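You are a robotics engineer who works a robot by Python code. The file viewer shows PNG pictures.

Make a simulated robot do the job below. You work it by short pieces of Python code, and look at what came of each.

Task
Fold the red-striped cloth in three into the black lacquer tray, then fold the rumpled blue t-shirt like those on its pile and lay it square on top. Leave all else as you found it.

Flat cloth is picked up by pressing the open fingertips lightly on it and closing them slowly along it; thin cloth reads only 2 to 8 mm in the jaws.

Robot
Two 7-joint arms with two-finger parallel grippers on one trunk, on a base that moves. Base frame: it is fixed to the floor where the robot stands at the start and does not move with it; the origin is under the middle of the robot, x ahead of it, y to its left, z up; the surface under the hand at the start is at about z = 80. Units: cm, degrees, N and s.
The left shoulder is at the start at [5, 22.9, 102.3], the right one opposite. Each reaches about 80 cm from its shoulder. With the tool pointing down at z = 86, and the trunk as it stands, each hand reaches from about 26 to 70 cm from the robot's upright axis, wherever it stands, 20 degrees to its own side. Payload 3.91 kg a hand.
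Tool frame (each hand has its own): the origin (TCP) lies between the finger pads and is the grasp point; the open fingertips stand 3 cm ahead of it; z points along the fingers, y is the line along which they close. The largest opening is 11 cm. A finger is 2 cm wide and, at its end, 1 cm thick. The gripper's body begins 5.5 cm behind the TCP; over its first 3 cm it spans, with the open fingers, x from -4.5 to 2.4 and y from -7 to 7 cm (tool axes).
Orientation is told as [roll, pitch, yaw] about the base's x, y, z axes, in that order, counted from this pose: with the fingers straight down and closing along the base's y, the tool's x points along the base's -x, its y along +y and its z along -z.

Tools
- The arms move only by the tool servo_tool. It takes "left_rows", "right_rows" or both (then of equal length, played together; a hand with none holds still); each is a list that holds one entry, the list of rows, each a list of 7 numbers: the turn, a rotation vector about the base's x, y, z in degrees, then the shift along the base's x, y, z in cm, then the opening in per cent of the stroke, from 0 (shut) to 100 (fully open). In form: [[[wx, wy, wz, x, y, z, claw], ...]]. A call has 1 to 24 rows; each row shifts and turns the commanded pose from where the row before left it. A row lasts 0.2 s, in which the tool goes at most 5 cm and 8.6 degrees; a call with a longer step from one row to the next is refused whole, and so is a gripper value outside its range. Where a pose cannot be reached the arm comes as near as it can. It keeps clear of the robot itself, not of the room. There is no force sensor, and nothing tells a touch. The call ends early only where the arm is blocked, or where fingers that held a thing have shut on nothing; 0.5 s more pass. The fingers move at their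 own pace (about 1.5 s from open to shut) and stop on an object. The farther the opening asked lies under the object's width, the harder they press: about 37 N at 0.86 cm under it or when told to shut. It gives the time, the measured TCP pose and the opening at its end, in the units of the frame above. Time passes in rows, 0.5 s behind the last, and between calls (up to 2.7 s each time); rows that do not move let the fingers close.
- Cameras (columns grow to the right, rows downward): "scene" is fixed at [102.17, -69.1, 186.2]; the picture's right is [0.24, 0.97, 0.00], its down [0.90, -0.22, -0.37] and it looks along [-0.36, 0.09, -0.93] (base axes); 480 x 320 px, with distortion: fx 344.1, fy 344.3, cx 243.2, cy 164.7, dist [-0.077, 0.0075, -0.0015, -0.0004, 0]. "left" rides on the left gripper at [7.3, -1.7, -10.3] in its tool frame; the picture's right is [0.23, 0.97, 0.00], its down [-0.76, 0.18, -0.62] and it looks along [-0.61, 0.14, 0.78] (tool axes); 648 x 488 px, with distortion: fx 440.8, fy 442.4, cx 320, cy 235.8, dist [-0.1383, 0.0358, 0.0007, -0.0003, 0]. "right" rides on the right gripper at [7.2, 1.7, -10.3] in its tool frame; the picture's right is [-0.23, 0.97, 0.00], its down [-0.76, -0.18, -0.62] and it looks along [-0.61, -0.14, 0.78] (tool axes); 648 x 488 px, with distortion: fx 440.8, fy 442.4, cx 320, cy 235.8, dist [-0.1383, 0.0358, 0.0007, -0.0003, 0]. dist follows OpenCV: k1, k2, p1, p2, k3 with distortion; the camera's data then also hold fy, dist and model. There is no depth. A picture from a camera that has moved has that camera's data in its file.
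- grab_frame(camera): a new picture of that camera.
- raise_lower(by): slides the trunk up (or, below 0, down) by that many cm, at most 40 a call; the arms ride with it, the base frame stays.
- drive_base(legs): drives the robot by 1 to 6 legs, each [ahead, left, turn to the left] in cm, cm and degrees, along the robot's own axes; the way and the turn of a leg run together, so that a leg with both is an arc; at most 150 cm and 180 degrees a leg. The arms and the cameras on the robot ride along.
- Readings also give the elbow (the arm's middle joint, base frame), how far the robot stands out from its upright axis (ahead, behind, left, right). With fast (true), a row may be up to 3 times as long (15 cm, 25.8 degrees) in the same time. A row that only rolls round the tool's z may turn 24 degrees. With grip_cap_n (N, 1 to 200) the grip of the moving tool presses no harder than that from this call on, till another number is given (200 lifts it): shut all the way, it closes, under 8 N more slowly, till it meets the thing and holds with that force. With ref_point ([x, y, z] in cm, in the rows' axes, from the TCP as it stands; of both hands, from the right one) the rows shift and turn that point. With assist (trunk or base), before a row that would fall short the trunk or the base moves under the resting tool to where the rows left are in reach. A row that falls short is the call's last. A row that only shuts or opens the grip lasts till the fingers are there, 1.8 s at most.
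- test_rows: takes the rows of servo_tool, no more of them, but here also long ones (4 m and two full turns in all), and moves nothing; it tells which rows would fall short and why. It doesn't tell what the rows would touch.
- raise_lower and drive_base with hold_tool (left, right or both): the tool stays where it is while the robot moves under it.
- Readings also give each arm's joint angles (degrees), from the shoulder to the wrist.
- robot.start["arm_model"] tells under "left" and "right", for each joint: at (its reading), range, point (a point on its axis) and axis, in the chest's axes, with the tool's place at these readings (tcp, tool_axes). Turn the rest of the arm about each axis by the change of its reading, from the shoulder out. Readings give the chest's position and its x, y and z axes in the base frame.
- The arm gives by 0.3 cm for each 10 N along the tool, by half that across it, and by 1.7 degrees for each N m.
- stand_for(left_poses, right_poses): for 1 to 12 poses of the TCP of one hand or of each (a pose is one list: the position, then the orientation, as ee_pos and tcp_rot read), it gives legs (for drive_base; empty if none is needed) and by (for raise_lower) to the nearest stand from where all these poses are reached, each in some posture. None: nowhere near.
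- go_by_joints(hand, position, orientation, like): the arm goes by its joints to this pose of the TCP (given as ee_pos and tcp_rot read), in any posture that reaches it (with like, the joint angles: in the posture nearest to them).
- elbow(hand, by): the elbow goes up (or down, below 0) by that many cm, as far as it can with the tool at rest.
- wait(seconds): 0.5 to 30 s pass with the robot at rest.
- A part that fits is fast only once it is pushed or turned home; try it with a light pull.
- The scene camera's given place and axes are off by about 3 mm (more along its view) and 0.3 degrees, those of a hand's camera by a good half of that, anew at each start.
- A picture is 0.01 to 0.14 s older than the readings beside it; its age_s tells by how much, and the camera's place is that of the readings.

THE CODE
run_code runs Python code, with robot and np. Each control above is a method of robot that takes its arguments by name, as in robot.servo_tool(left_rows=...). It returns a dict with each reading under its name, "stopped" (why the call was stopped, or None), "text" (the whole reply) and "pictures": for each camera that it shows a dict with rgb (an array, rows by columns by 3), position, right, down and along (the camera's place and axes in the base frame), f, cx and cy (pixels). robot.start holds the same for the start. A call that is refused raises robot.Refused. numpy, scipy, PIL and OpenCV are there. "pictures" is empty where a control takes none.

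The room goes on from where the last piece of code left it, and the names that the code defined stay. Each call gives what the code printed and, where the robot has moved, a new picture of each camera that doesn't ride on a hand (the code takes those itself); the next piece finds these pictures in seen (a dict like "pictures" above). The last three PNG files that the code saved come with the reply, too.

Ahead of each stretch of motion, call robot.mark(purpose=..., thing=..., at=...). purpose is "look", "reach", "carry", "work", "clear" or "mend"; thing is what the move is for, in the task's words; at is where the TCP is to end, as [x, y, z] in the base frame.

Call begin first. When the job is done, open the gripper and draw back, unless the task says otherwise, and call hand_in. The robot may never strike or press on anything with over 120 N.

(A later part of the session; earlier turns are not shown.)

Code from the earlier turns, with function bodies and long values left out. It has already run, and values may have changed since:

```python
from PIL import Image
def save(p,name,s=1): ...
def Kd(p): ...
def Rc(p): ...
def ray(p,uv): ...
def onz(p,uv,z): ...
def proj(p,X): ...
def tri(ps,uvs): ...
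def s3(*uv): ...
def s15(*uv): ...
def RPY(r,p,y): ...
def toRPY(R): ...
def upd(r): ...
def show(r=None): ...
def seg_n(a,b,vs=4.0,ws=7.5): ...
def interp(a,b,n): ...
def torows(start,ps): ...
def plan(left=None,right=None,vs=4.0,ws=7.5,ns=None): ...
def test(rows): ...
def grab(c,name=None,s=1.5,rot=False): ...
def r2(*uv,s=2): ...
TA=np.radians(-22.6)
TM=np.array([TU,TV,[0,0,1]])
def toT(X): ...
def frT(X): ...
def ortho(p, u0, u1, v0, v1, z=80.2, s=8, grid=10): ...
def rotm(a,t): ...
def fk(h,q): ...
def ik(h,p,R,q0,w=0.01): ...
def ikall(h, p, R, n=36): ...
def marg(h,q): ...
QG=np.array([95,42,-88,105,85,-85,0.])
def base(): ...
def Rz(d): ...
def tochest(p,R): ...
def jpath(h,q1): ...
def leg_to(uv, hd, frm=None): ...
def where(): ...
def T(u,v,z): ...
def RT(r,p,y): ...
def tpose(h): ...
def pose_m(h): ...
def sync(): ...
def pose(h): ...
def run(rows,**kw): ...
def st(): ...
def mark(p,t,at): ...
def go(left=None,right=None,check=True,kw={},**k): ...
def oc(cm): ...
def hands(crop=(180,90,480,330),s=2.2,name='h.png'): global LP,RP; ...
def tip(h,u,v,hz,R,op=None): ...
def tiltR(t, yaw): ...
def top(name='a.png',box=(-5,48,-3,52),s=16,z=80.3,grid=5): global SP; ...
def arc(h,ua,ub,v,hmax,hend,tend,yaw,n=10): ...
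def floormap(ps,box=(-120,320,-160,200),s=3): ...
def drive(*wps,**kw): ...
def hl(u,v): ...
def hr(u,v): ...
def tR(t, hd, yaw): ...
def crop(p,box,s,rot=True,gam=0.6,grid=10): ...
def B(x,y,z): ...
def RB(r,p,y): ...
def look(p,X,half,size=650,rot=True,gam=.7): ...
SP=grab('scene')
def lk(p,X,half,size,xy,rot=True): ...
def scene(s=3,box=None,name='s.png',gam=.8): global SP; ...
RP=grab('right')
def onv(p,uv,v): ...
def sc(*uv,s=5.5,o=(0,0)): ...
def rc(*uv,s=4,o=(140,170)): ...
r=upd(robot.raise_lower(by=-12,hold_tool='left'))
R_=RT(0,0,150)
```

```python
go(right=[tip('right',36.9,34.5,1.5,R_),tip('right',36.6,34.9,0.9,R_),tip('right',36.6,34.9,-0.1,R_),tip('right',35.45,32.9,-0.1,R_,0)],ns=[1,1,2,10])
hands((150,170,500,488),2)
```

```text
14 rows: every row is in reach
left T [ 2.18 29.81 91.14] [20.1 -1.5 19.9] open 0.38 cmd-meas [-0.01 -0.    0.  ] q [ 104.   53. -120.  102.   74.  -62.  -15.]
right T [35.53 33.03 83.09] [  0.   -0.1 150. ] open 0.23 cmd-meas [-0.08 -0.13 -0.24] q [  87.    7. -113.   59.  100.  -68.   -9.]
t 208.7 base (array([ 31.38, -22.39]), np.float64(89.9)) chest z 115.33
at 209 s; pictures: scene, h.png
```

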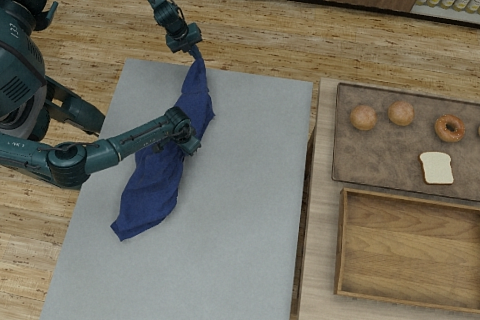

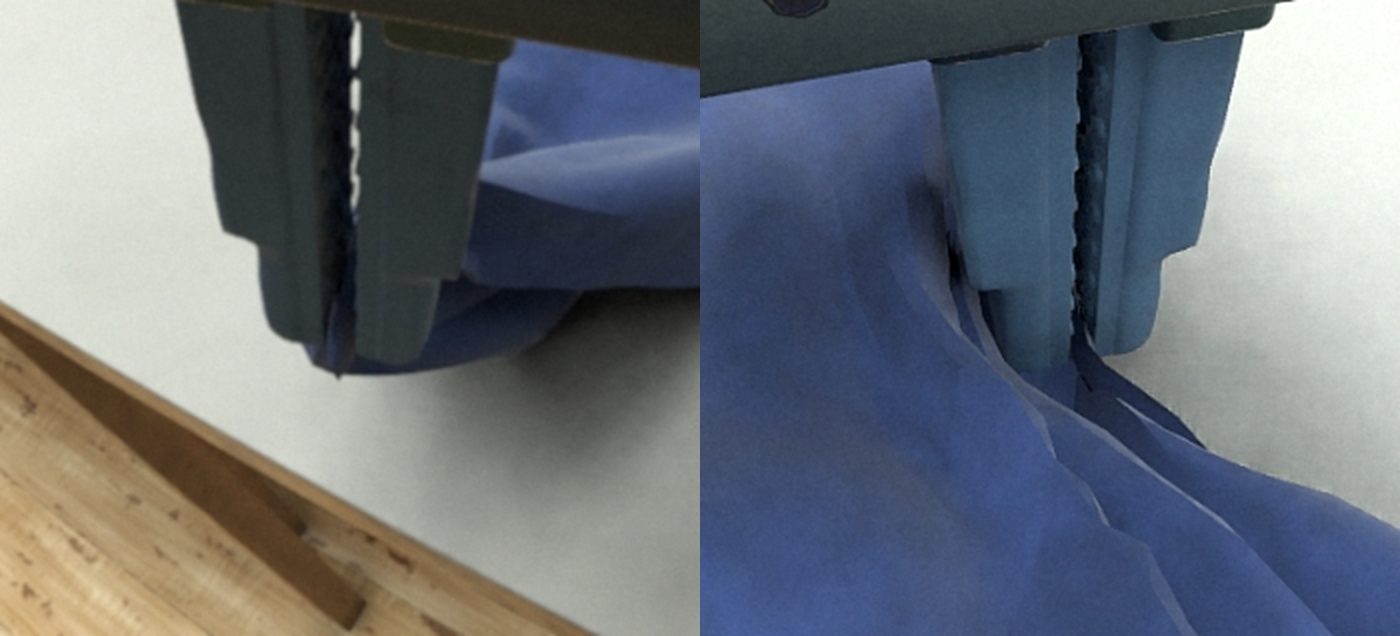

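```python
mark('work','rumpled blue t-shirt',T(50,34,152))
go(left=[(T(2,31,94),None),(T(6,33,110),tR(-30,90,-85)),(T(12,34,135),tR(-55,90,-88)),(T(14,33,152),tR(-72,90,-90))],
   right=[(T(37,35,90),RT(0,0,152)),(T(42,35,110),tR(-25,90,75)),(T(48,34,135),tR(-55,90,85)),(T(50,33,152),tR(-72,90,90))],vs=[2.5,4,4,4])
hands(None,1.1); scene(3.5,(0,0,330,320),gam=.6)
```

```text
22 rows: every row is in reach
left T [ 14.04  33.02 151.98] [72.  -0.2  0. ] open 0.38 cmd-meas [-0.04 -0.02  0.02] q [145.  26. -94.  65.  81. -73. -49.]
right T [ 50.    33.06 151.93] [ -72.3   -0.1 -179.8] open 0.2 cmd-meas [-0.   -0.06  0.07] q [146.  28. -95.  66.  81. -72. -50.]
t 213.8 base (array([ 31.38, -22.39]), np.float64(89.9)) chest z 115.39
at 214 s; pictures: scene, h.png, s.png
```

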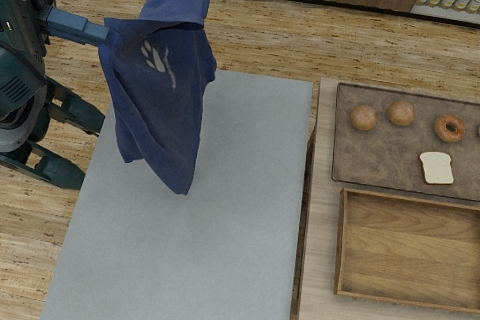

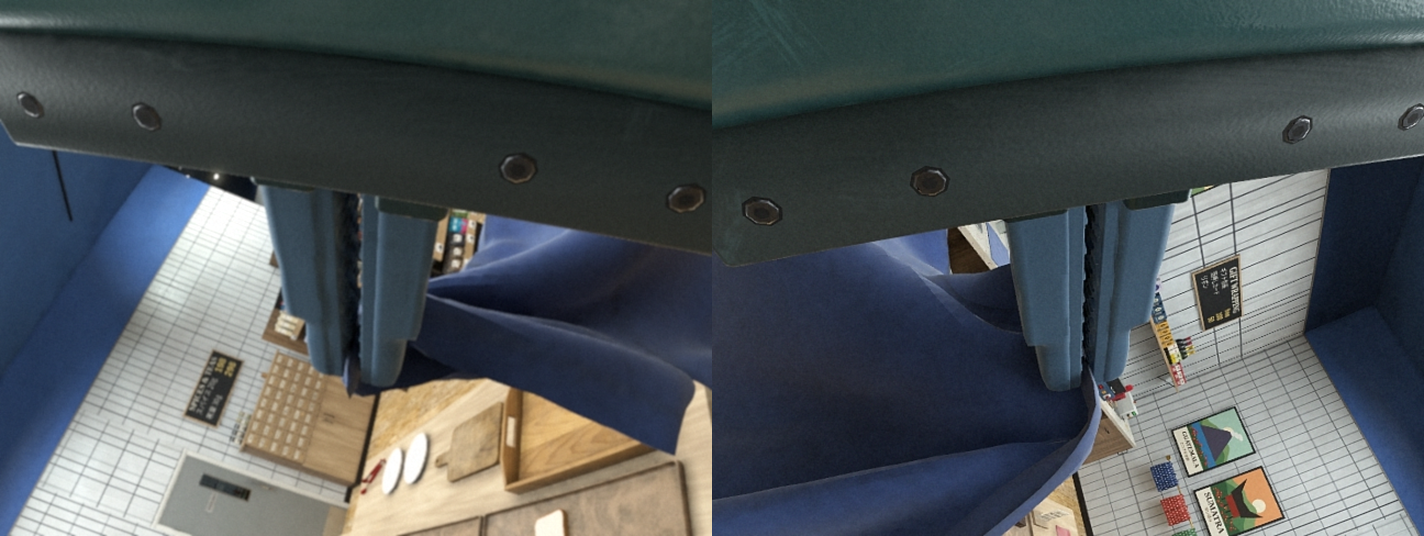

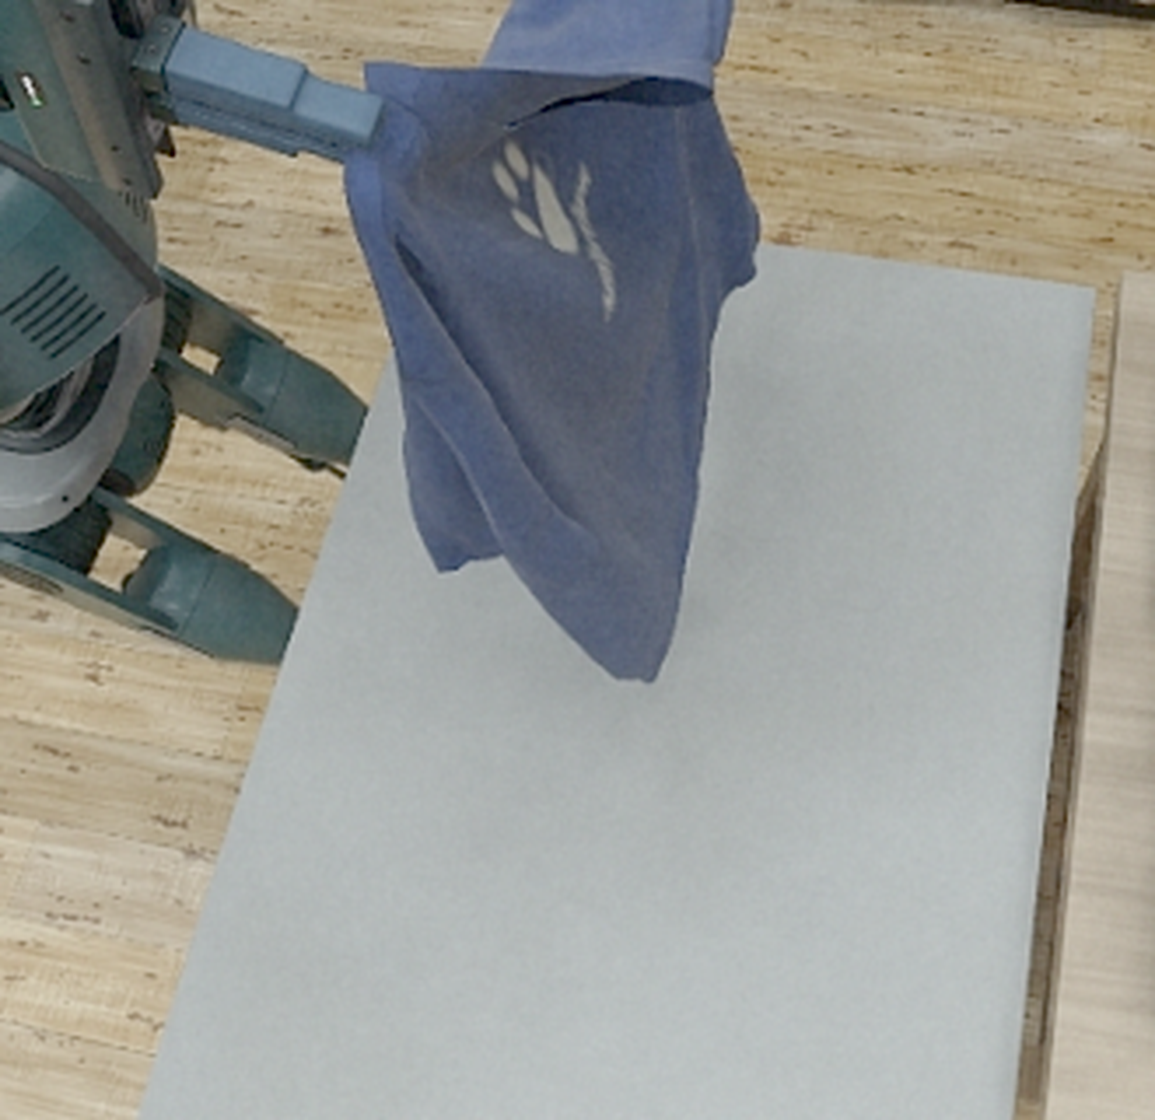

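```python
mark('work','rumpled blue t-shirt',T(52,36,86))
go(left=[(T(20,17,143),tR(-68,90,-90)),(T(26,13,118),tR(-45,90,-90)),(T(27,15,105),tR(-32,90,-90)),(T(21,22,93),tR(-18,90,-90)),tip('left',14.5,29,2.5,tR(-8,90,-90))],
   right=[(T(56,19,147),tR(-68,90,90)),(T(62,17,123),tR(-45,90,90)),(T(63,19,110),tR(-32,90,90)),(T(57,28,96),tR(-18,90,90)),tip('right',51,37,2.5,tR(-8,90,90))],vs=[3,4,4,3.5,3])
hands(None,1.1); top(box=(-5,90,-5,62),s=14,z=81,grid=10)
```

```text
29 rows: every row is in reach
left T [14.52 28.54 85.98] [ 8.3  0.  -0.3] open 0.38 cmd-meas [-0.02  0.04  0.04] q [  98.   33. -120.   94.   87.  -59.  -29.]
right T [50.88 36.58 85.38] [ -8.3   0.  179.9] open 0.2 cmd-meas [0.12 0.   0.04] q [  89.   29. -111.   70.   91.  -64.  -48.]
t 221.5 base (array([ 31.38, -22.39]), np.float64(89.9)) chest z 115.41
at 222 s; pictures: scene, h.png, a.png
```

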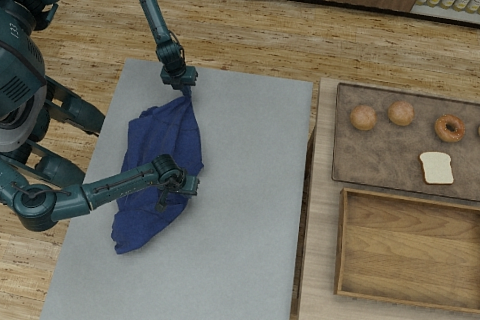

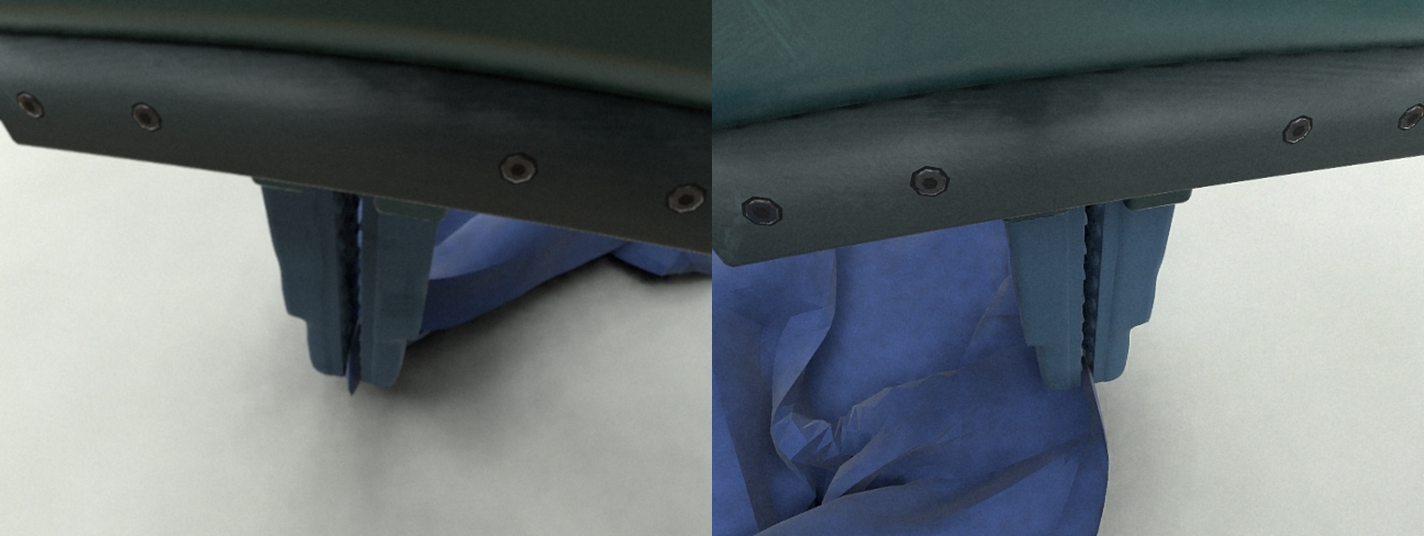

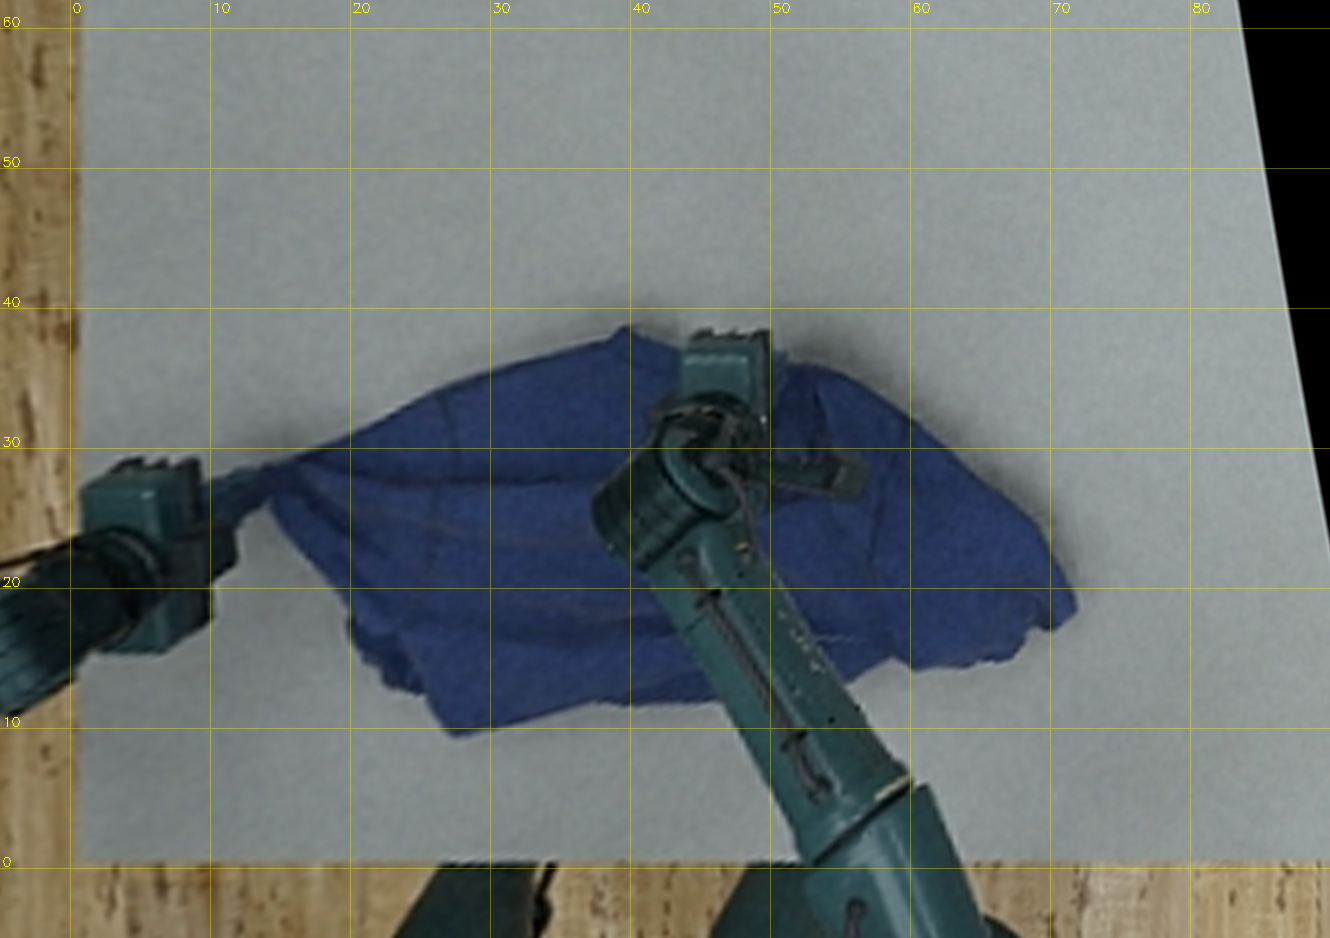

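```python
mark('reach','rumpled blue t-shirt',T(59,31.5,83))
RL=RT(0,0,22); RR=RT(0,0,142)
go(left=[tip('left',14.3,29.5,2.7,tR(-6,90,-90),oc(2.5)),tip('left',15,32,7,RT(0,0,8),oc(4)),tip('left',25,34,7,RL,oc(5))],
   right=[tip('right',51,37.5,2.7,tR(-6,90,90),oc(2.5)),tip('right',53,38.5,7,RT(0,0,168),oc(4)),tip('right',60.5,32.5,7,RR,oc(5))],vs=3,ns=[3,2,0])
hands(None,1.1)
def g(im,gam=.6): return (255*(im/255.)**gam).astype('u1')
Image.fromarray(g(np.hstack([ortho(LP,18,42,22,44,z=81.2,s=29,grid=2),ortho(RP,44,68,22,44,z=80.8,s=29,grid=2)]))).save('a.png')
top('b.png',box=(-5,90,-5,62),s=14,z=81,grid=10)
```

```text
9 rows: every row is in reach
left T [25.03 33.96 90.57] [ 0.   0.  22.3] open 5.02 cmd-meas [-0.03  0.04 -0.02] q [  96.   10. -114.   63.  106.  -73.  -19.]
right T [60.4  32.49 89.98] [ -0.1  -0.2 141.7] open 5.05 cmd-meas [ 0.1   0.01 -0.03] q [  96.   43. -112.   77.   98.  -74.  -20.]
t 224.6 base (array([ 31.39, -22.38]), np.float64(89.9)) chest z 115.39
at 225 s; pictures: scene, h.png, a.png, b.png
```

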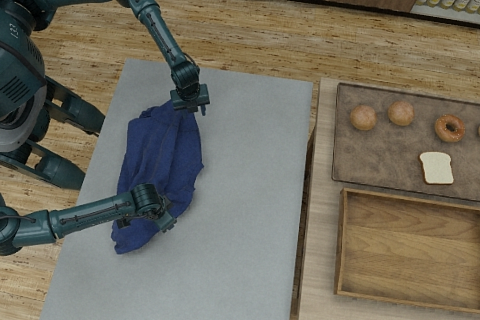

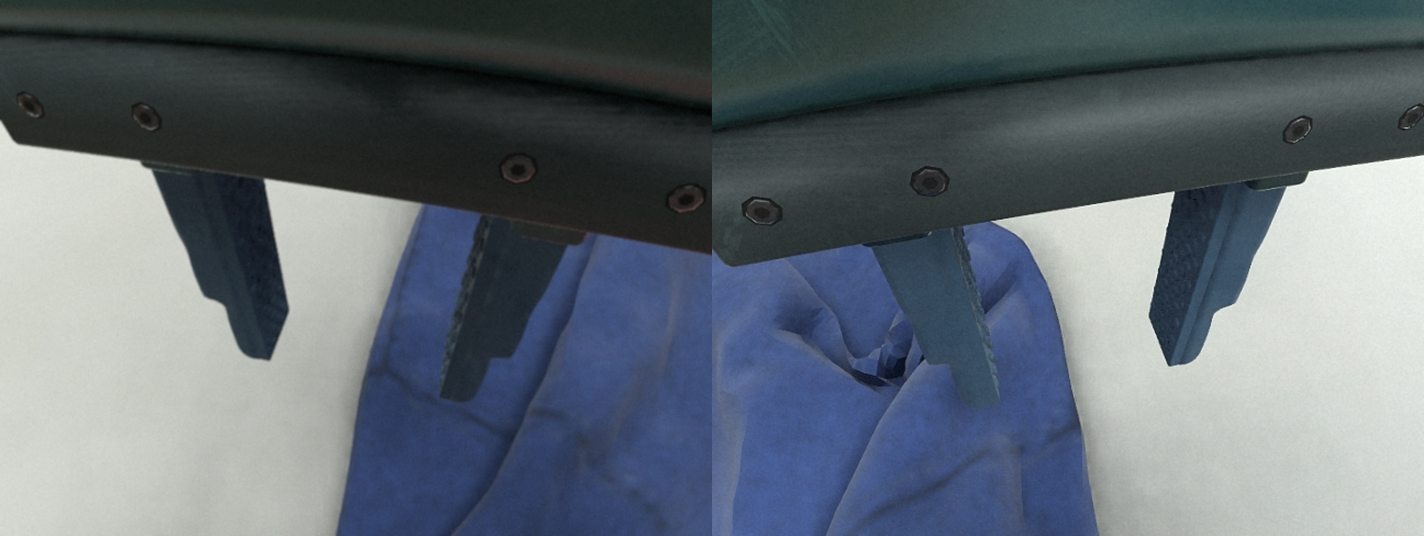

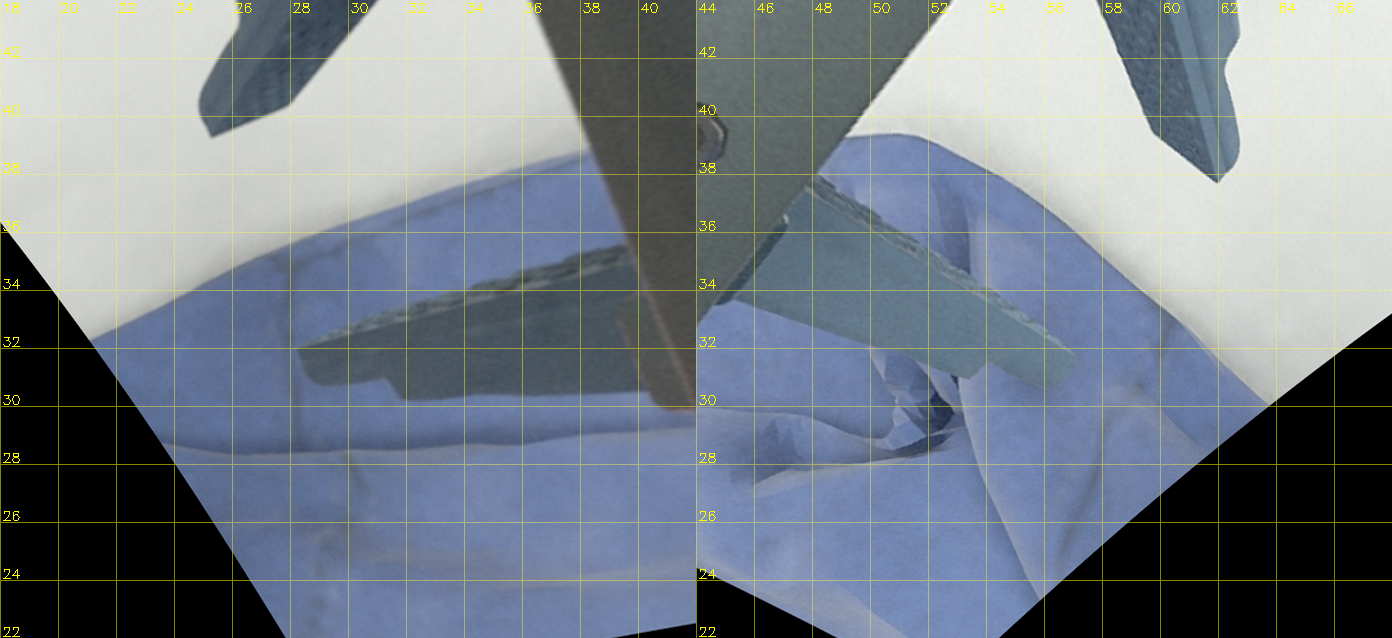

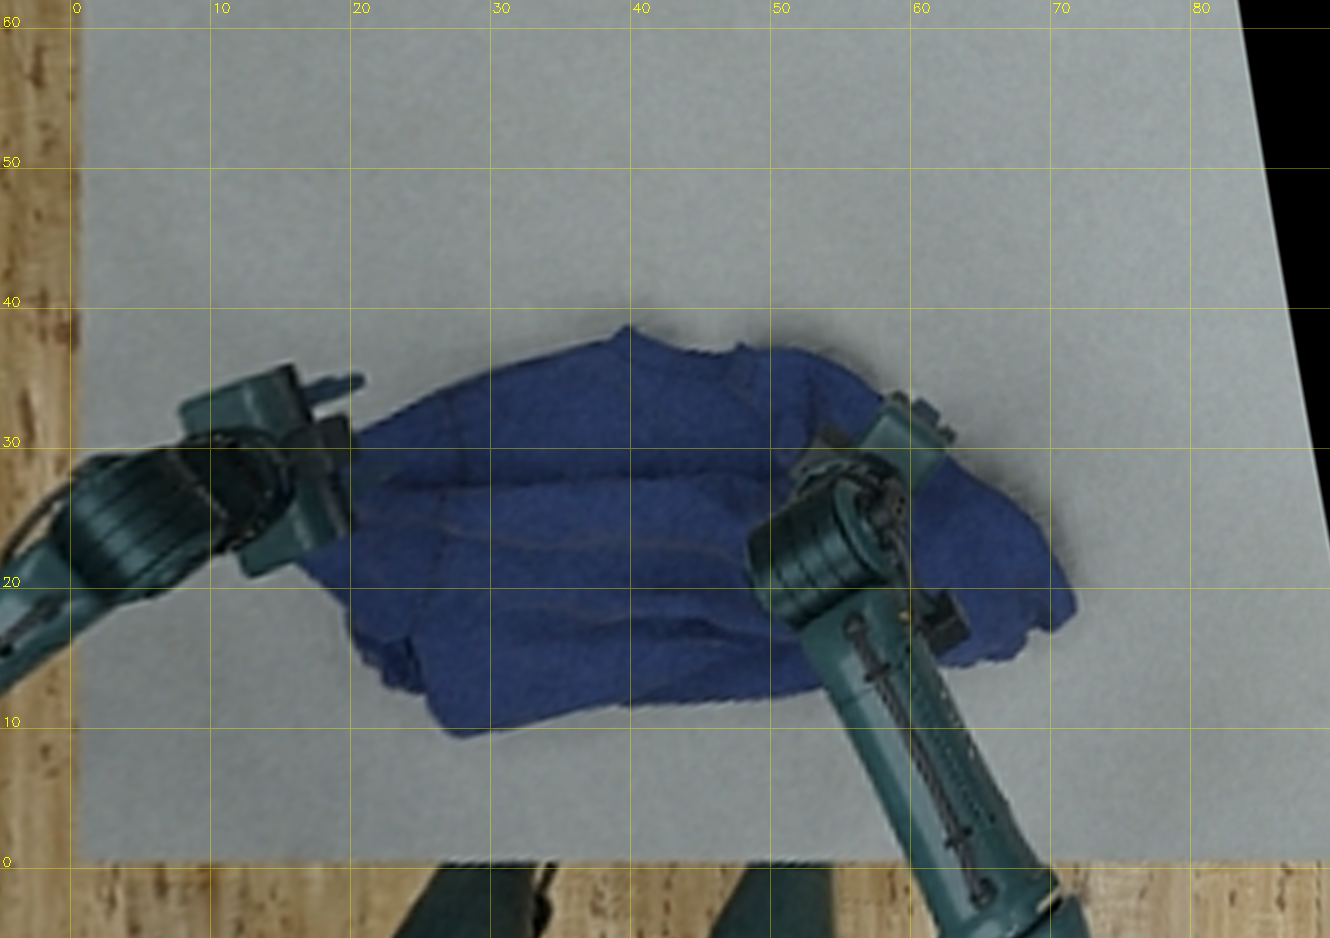

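```python
def pinch(h,e,yaw,bite=3.2,op=5.0,press=-0.1,hi=2.5,sgn=None):
    # e: edge point (u,v); the outward normal is the tool's +-y
    R=RT(0,0,yaw); n=(TM@R[:,1])[:2]*(sgn if sgn else (1 if h=='left' else -1)); e=np.array(e,float)
    a=e+n*(op/2-bite); b=e+n*(0.15-bite)
    return [tip(h,*a,hi,R,oc(op)),tip(h,*a,0.6,R),tip(h,*a,press,R),tip(h,*b,press,R,0)]
l=pinch('left',(27.8,35.4),22); r_=pinch('right',(60.2,33.2),142)
print([toT(w[0]) for w in l+r_])
go(left=l,right=r_,vs=2.5,ns=[0,1,2,8])
hands((150,170,500,488),2)
```

```text
[array([28.06, 34.75, 86.05]), array([28.06, 34.75, 84.15]), array([28.06, 34.75, 83.45]), array([28.94, 32.57, 83.45]), array([59.77, 32.65, 85.45]), array([59.77, 32.65, 83.55]), array([59.77, 32.65, 82.85]), array([58.32, 30.8 , 82.85])]
14 rows: every row is in reach
left T [28.94 32.65 83.7 ] [ 0.2 -0.4 22.1] open 0.23 cmd-meas [ 0.01 -0.07 -0.25] q [  89.    4. -116.   58.  104.  -67.  -16.]
right T [58.18 30.9  83.02] [ -0.2  -0.4 142.2] open 0.23 cmd-meas [ 0.14 -0.11 -0.17] q [  89.   41. -114.   78.   95.  -65.  -16.]
t 227.7 base (array([ 31.39, -22.38]), np.float64(89.9)) chest z 115.45
at 228 s; pictures: scene, h.png
```

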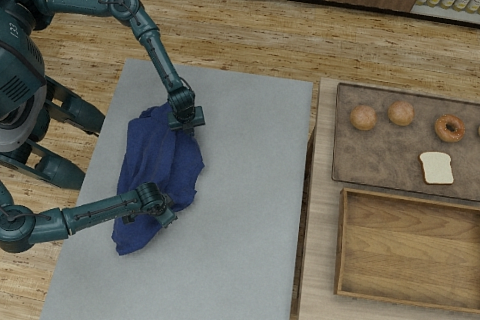

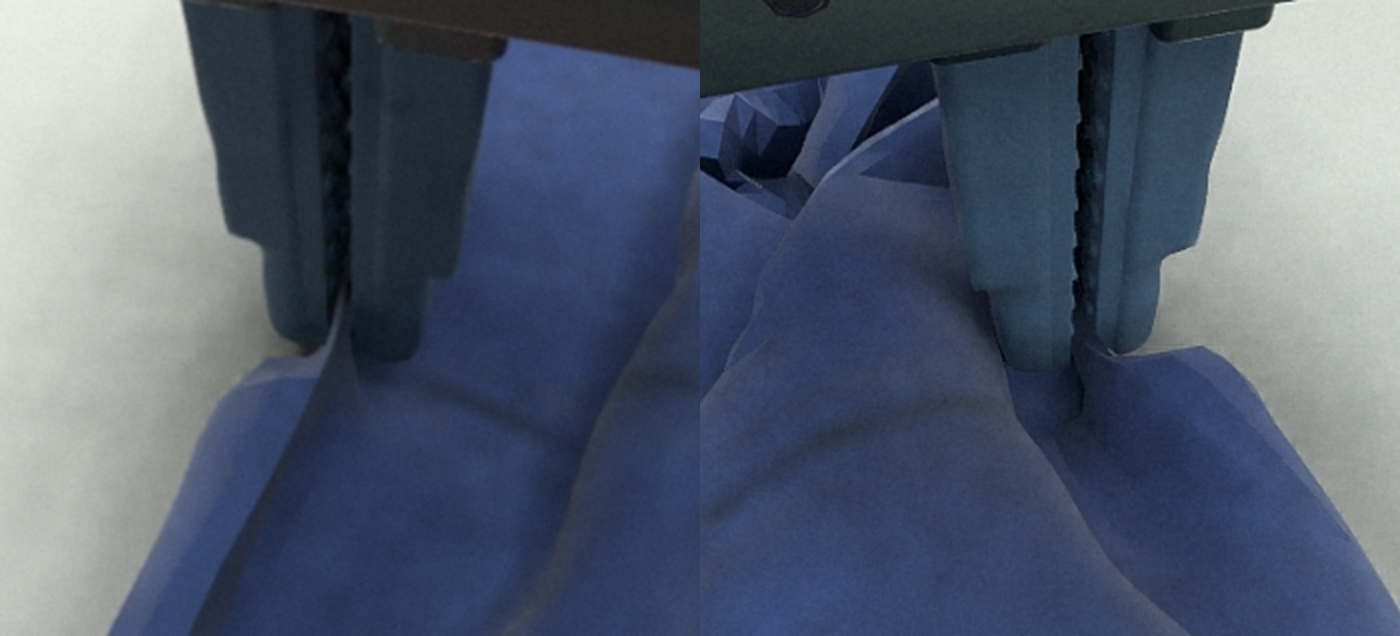

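```python
mark('work','rumpled blue t-shirt',T(58,30,153))
go(left=[(T(27.5,32.7,90),RT(0,0,14)),(T(24,31,110),tR(-25,90,-88)),(T(22,30,135),tR(-52,90,-90)),(T(21,30,153),tR(-70,90,-90))],
   right=[(T(59,31.3,89.5),RT(0,0,156)),(T(59,31,109.5),tR(-25,90,85)),(T(58.5,30,134.5),tR(-52,90,90)),(T(58,30,152.5),tR(-70,90,90))],vs=[2.5,4,4,4])
hands(None,1.1); scene(4.5,(0,0,260,240),gam=.55)
```

```text
21 rows: every row is in reach
left T [ 21.03  30.01 152.91] [70.2  0.  -0.1] open 0.23 cmd-meas [-0.03 -0.01  0.09] q [151.  17. -98.  62.  87. -76. -44.]
right T [ 57.93  30.05 152.49] [ -70.3    0.3 -179.8] open 0.2 cmd-meas [ 0.07 -0.05  0.01] q [146.  38. -90.  69.  82. -78. -58.]
t 232.7 base (array([ 31.38, -22.39]), np.float64(89.9)) chest z 115.41
at 233 s; pictures: scene, h.png, s.png
```

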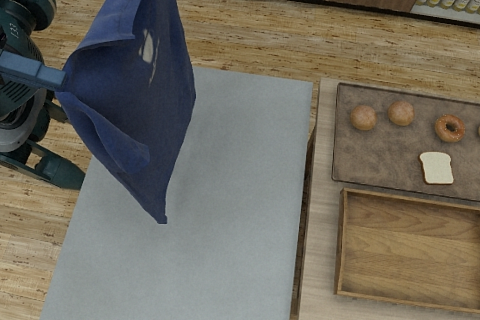

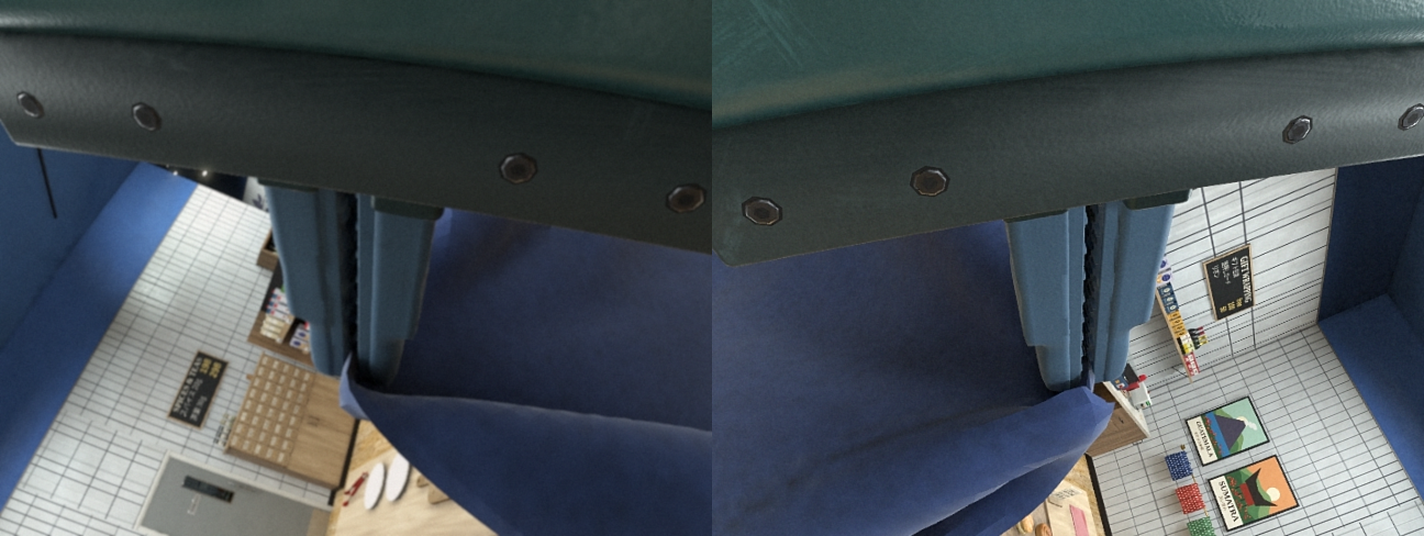

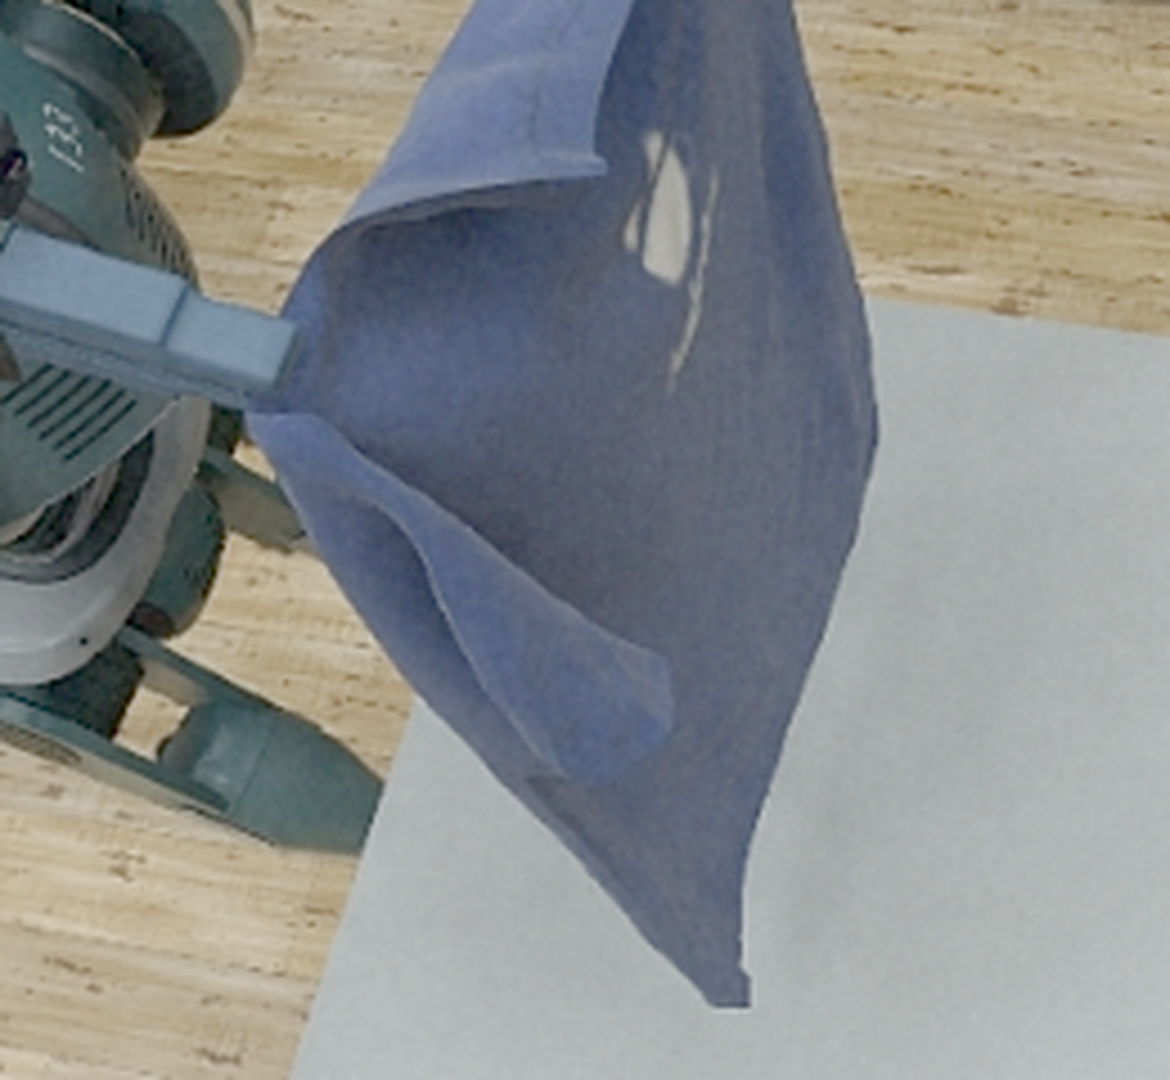

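```python
print(onv(SP,sc((730,1005),(878,430),(600,165),s=4.5),31))
def layR(h,tilt,out):
    # shoulder line along v; tilt>0: fingers point to +u; out: fingers point outward from the shirt's middle
    s=1 if h=='left' else -1
    return TM.T@rotm([0,1,0],np.radians(-tilt))@rotm([1,0,0],np.radians(s*out))@RPY(0,0,-90*s)
def chestpose(bs,cz,p,R):
    b=frT([bs[0],bs[1],cz]); A=Rz(bs[2]+np.degrees(TA)).T
    return A@(p-b),A@R
def feas(bs,cz,h,w,q0=None):
    q,e=ik(h,*chestpose(bs,cz,w[0],w[1]),QG if q0 is None else q0,0.002)
    pts=fk(h,q)[2]; return q,e,pts
for hd,vb in((35,-29),(45,-27)):
  print('heading',hd)
  for cz,seq in((127,((12,70,50),(25,58,45),(38,45,40))),(120,((12,45,35),(25,33,30),(38,22,25))),(115,((12,22,15),(25,10,5),(32,2,0)))):
    for a,hz,tl in seq:
        o=[]
        for h,v in(('left',44),('right',4)):
            q,e,pts=feas((0,vb,hd),cz,h,tip(h,a,v,hz,layR(h,tl,25 if h=='left' else 10)))
            o.append(f"{h} e={e:.1f} q={q.round().astype(int)} el={pts[3].round()} wr={pts[5].round()}")
        print(cz,a,hz,' | '.join(o))
```

```text
[[ 61.25  31.    85.77]
 [ 15.24  31.    84.12]
 [ 37.39  31.   137.01]]
heading 35
127 12 70 left e=0.0 q=[ 132   60  -73   55   84  -92 -118] el=[17. 49. 12.] wr=[34. 54. 36.] | right e=12.7 q=[ 168  -21  -96   59  122 -113   12] el=[ 11. -10.  28.] wr=[15. 19. 34.]
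127 25 58 left e=0.0 q=[ 115   58  -78   67   83  -76 -106] el=[21. 48.  8.] wr=[45. 46. 26.] | right e=4.8 q=[ 146  -21  -99   62  109 -113   17] el=[ 21. -10.  23.] wr=[28. 19. 26.]
127 38 45 left e=0.0 q=[ 103   42  -87   55   80  -61 -101] el=[29. 42.  6.] wr=[57. 38. 14.] | right e=0.0 q=[ 117  -17  -97   59   84 -113   15] el=[ 31. -12.  13.] wr=[41. 16. 15.]
120 12 45 left e=0.0 q=[ 112   77  -75   83   84  -85 -112] el=[13. 53.  4.] wr=[37. 52. 22.] | right e=8.9 q=[ 147  -21  -90   73  124 -107   35] el=[ 20. -10.  24.] wr=[20. 20. 24.]
120 25 33 left e=0.0 q=[ 102   63  -88   79   77  -69 -101] el=[20. 50.  3.] wr=[49. 44. 11.] | right e=1.7 q=[ 114  -21  -90   69   94 -113   34] el=[ 31. -10.  11.] wr=[33. 20. 12.]
120 38 22 left e=0.0 q=[  93   37  -95   49   77  -58 -102] el=[31. 40.  1.] wr=[61. 35.  1.] | right e=0.0 q=[  97  -12  -97   63   80 -103   20] el=[ 35. -15.   4.] wr=[45. 14.  2.]
115 12 22 left e=0.0 q=[ 100   79  -89   91   74  -78 -108] el=[13. 53.  1.] wr=[42. 48.  7.] | right e=5.7 q=[111 -21 -90  81 107 -98  47] el=[ 31. -10.  10.] wr=[27. 20.  9.]
115 25 10 left e=0.0 q=[  92   49 -103   66   72  -69 -101] el=[27. 45.  0.] wr=[56. 39. -5.] | right e=0.0 q=[ 88 -16 -94  67  90 -97  28] el=[ 34. -13.  -1.] wr=[40. 17. -3.]
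115 32 2 left e=0.0 q=[  81   24 -101   29   76  -64 -112] el=[34. 34. -5.] wr=[ 63.  34. -13.] | right e=0.0 q=[ 79 -11 -96  55  85 -90  13] el=[ 34. -15.  -6.] wr=[ 47.  12. -11.]
heading 45
127 12 70 left e=0.0 q=[ 126   49  -71   53   89  -87 -116] el=[22. 45. 13.] wr=[41. 46. 36.] | right e=10.4 q=[ 168  -21 -107   59  128 -113   14] el=[ 11. -10.  28.] wr=[20. 18. 33.]
127 25 58 left e=0.0 q=[ 113   43  -78   61   85  -72 -105] el=[27. 43. 10.] wr=[51. 36. 26.] | right e=0.6 q=[ 153  -21 -115   61  124 -113   17] el=[ 19. -10.  25.] wr=[31. 17. 26.]
127 38 45 left e=0.0 q=[ 102   24  -86   43   82  -59 -105] el=[33. 34.  6.] wr=[61. 26. 14.] | right e=0.0 q=[ 122    0 -103   78   93 -113   27] el=[ 32. -21.  16.] wr=[42.  8. 15.]
120 12 45 left e=0.0 q=[ 110   63  -77   81   86  -81 -110] el=[19. 50.  6.] wr=[44. 43. 22.] | right e=4.3 q=[ 145  -21  -94   70  127 -113   41] el=[ 21. -10.  23.] wr=[24. 20. 23.]
120 25 33 left e=0.0 q=[ 102   47  -89   73   79  -67 -100] el=[27. 44.  5.] wr=[54. 33. 11.] | right e=0.0 q=[ 117  -10  -95   80  103 -113   44] el=[ 32. -15.  13.] wr=[35. 15. 12.]
120 38 22 left e=0.0 q=[  91   16  -93   34   79  -57 -108] el=[35. 30.  1.] wr=[65. 23.  1.] | right e=0.0 q=[  98    6  -97   83   83 -106   31] el=[ 36. -24.   4.] wr=[45.  4.  2.]
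115 12 22 left e=0.0 q=[ 101   63  -93   88   76  -75 -105] el=[21. 50.  3.] wr=[48. 39.  7.] | right e=0.1 q=[ 108  -21  -90   78  107 -105   55] el=[ 32. -10.   9.] wr=[29. 20.  8.]
115 25 10 left e=0.0 q=[  91   32 -103   57   74  -68 -103] el=[32. 38.  0.] wr=[60. 27. -5.] | right e=0.0 q=[ 89   1 -95  85  92 -96  40] el=[ 36. -21.  -1.] wr=[41.  8. -3.]
115 32 2 left e=1.2 q=[  79    2  -98    8   75  -62 -122] el=[35. 22. -6.] wr=[ 65.  21. -12.] | right e=0.0 q=[ 80   8 -97  77  86 -89  25] el=[ 35. -25.  -6.] wr=[ 47.   2. -11.]
at 233 s; pictures: none, as the robot has not moved
```

```python
bs=(-40,-31,35)
seq=[((-11,24,151),(3,-12,151),62,50),((-11,41.5,138),(-7,3.2,138),50,12),((-15,45.2,112),(-15,6.7,112),32,0)]
def layR2(h,tilt,out,yaw=0): return Rz(yaw)@layR(h,tilt,out)
for pl,pr,tl,_ in seq:
    yw=np.degrees(np.arctan2(pr[0]-pl[0],pl[1]-pr[1]))
    for h,p,o in(('left',pl,22),('right',pr,5)):
        q,e,pts=feas(bs,115.4,h,(T(*p),layR2(h,tl,o,yw))); print(h,p,round(yw),round(e,1),q.round(),pts[3].round(),pts[5].round())
mark('work','rumpled blue t-shirt',T(18,-23,153))
drive(bs); st()
W={h:[] for h in('left','right')}
for pl,pr,tl,_ in seq:
    yw=np.degrees(np.arctan2(pr[0]-pl[0],pl[1]-pr[1]))
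    for h,p,o in(('left',pl,22),('right',pr,5)): W[h].append((T(*p),layR2(h,tl,o,yw)))
rows=plan(left=W['left'],right=W['right'],vs=3.5); test(rows)
```

```text
left (-11, 24, 151) 21 0.0 [140.  31. -85.  58.  73. -87. -68.] [22. 37. 21.] [38. 25. 44.]
right (3, -12, 151) 21 0.0 [ 148.    9.  -86.   60.   75. -105.  -34.] [ 21. -26.  26.] [30. -4. 44.]
left (-11, 41.5, 138) 6 0.0 [ 124.   34.  -81.   30.   85.  -76. -113.] [27. 39. 15.] [50. 43. 34.]
right (-7, 3.2, 138) 6 2.2 [ 140.  -21.  -91.   40.   82. -113.  -12.] [ 23. -10.  22.] [34. 15. 34.]
left (-15, 45.2, 112) 0 0.0 [ 100.   56.  -84.   60.   84.  -68. -114.] [23. 48.  4.] [52. 48. 12.]
right (-15, 6.7, 112) 0 3.2 [ 114.  -21.  -90.   66.   88. -109.   28.] [ 31. -10.  11.] [34. 20. 13.]
[[-42.2, 61.6, -54.9]] stopped None dt 7.0 (array([-40.03, -30.93]), np.float64(34.4))
left T [ -3.33   7.24 152.89] [ 70.   -0.1 -55.4] open 0.23 cmd-meas [0. 0. 0.] q [151.  17. -98.  62.  87. -76. -44.]
right T [ 17.69 -23.05 152.48] [-70.   -0.1 124.9] open 0.2 cmd-meas [0. 0. 0.] q [146.  38. -90.  69.  83. -78. -58.]
t 239.7 base (array([-40.03, -30.93]), np.float64(34.4)) chest z 115.39
21 rows: right hand would fall short: row 12, 13 (row 12: the arm would meet the robot's body; short by 0.8 cm and 1.0 degrees; no clear posture reaches the last pose from here; it does with the base 7.1 cm ahead and 7.1 to the left; it does with the tool turned by [13.0, 6.0, 5.0] degrees about the base axes; with assist the robot looks for a place from which the rows are in reach)
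at 240 s; pictures: scene
```

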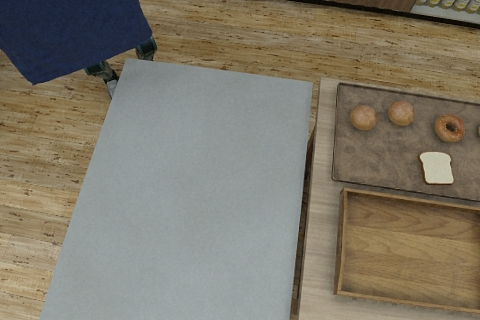

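```python
seq=[((-10,23,151),(5,-12.4,151),62),((-10,38,137),(-1,0.6,137),48),((-8.5,45.2,111),(-8.5,6.7,111),30)]
W={h:[] for h in('left','right')}
for i,(pl,pr,tl) in enumerate(seq):
    yw=np.degrees(np.arctan2(pr[0]-pl[0],pl[1]-pr[1]))
    for h,p,o in(('left',pl,22),('right',pr,(0,-6,-4)[i])):
        W[h].append((T(*p),layR2(h,tl,o,yw))); q,e,pts=feas(bs,115.4,h,W[h][-1]); print(h,round(e,1),q.round())
rows=plan(left=W['left'],right=W['right'],vs=3.5); t=test(rows)
if 'every row' in t['text']:
    mark('work','rumpled blue t-shirt',T(-8.5,6.7,111))
    run(rows); st(); hands(None,1.1); scene(4.5,(0,0,300,200),gam=.55)
```

```text
left 0.0 [141.  29. -86.  57.  72. -87. -66.]
right 0.0 [ 146.   14.  -83.   63.   76. -100.  -36.]
left 0.0 [125.  38. -85.  48.  78. -78. -93.]
right 0.0 [ 135.   -4.  -85.   59.   80. -102.  -14.]
left 0.0 [ 100.   42.  -86.   44.   84.  -66. -117.]
right 0.0 [ 110.  -17.  -91.   64.   81. -101.   21.]
19 rows: every row is in reach
left T [ -8.53  45.12 110.97] [ 32.   19.2 -78.5] open 0.26 cmd-meas [0.03 0.08 0.03] q [ 108.   42. -107.   45.   99.  -60. -116.]
right T [ -8.45   6.6  111.  ] [-30.1  -3.8  91.8] open 0.2 cmd-meas [-0.05  0.1   0.  ] q [ 118.  -17. -100.   65.   93.  -93.   22.]
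t 245.3 base (array([-40.04, -30.93]), np.float64(34.4)) chest z 115.31
at 246 s; pictures: scene, h.png, s.png
```

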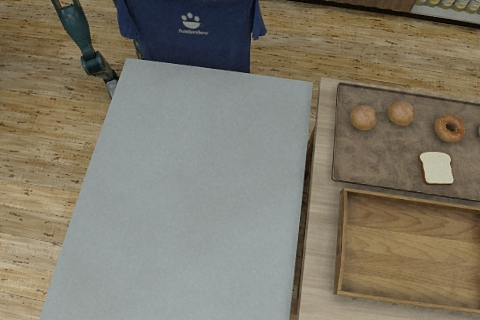

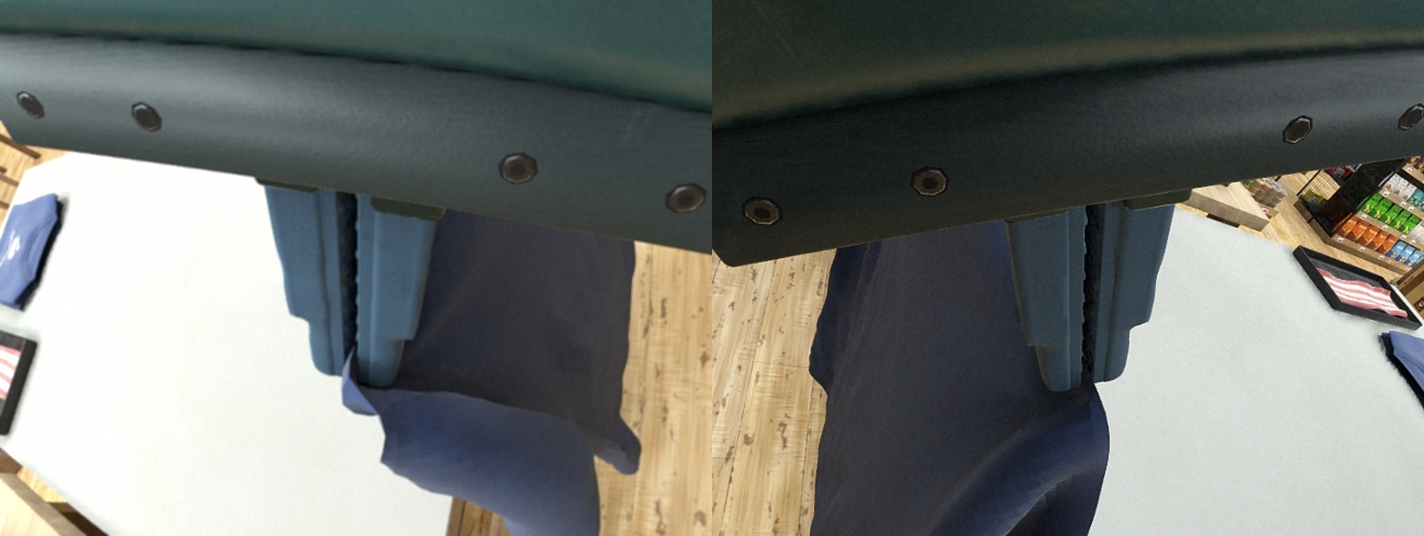

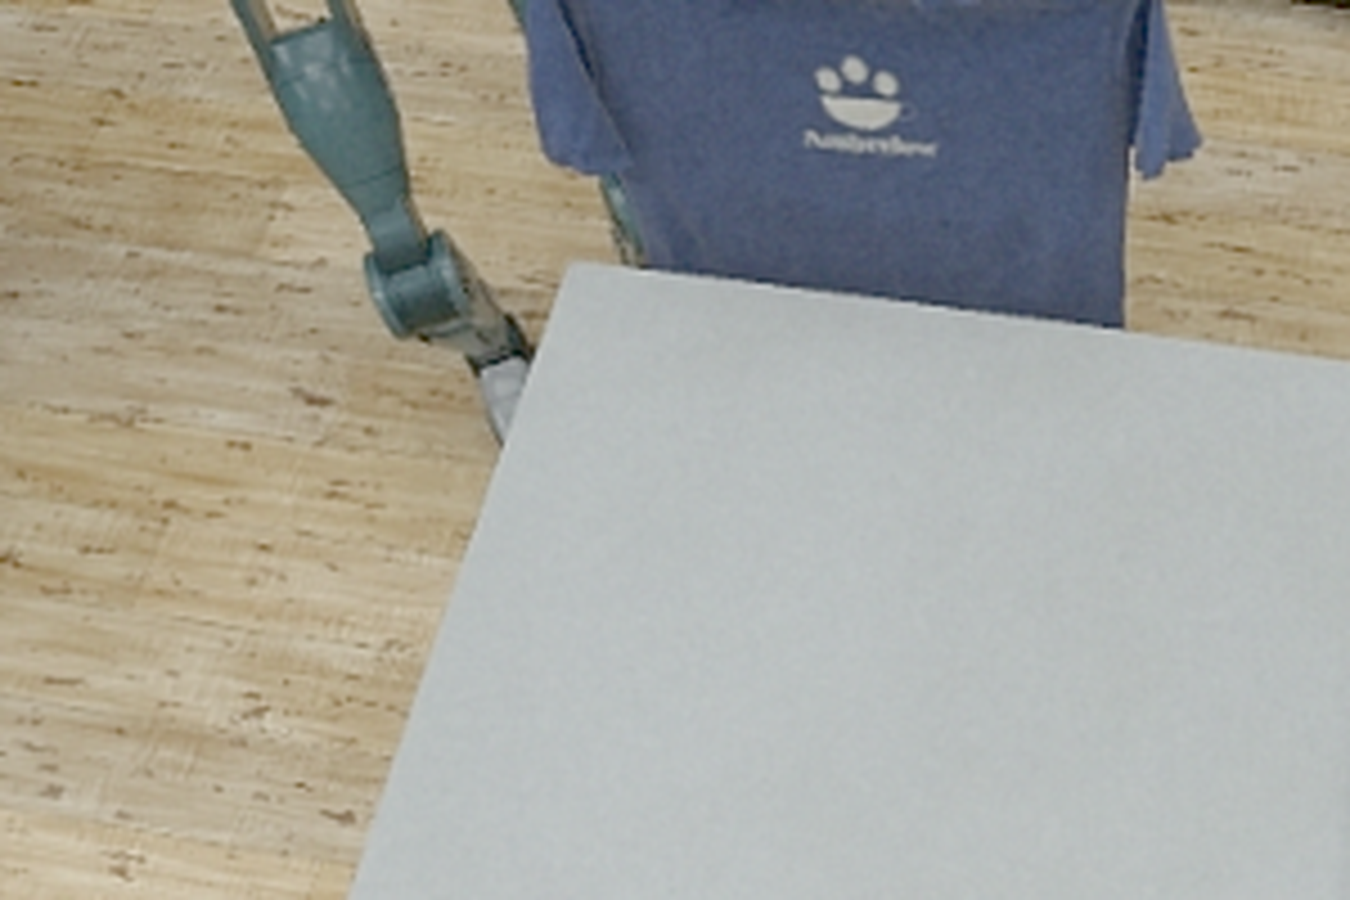

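```python
mark('work','rumpled blue t-shirt',T(70,6.7,111))
drive((38,-31,34.4)); st()
hands(None,1.1); scene(3.5,(0,30,330,320),gam=.6); top('a.png',box=(-5,90,-10,65),s=13,z=80.5,grid=10)
```

```text
[[64.4, -44.1, 0.0]] stopped None dt 5.4 (array([ 37.69, -30.82]), np.float64(34.4))
left T [ 70.01  45.12 110.97] [ 31.9  19.1 -78.8] open 0.26 cmd-meas [0. 0. 0.] q [ 108.   42. -107.   45.   99.  -60. -116.]
right T [ 69.91   6.59 110.97] [-30.2  -3.7  91.6] open 0.2 cmd-meas [0. 0. 0.] q [ 118.  -17. -100.   65.   93.  -93.   22.]
t 250.7 base (array([ 37.69, -30.82]), np.float64(34.4)) chest z 115.31
at 252 s; pictures: scene, h.png, s.png, a.png
```

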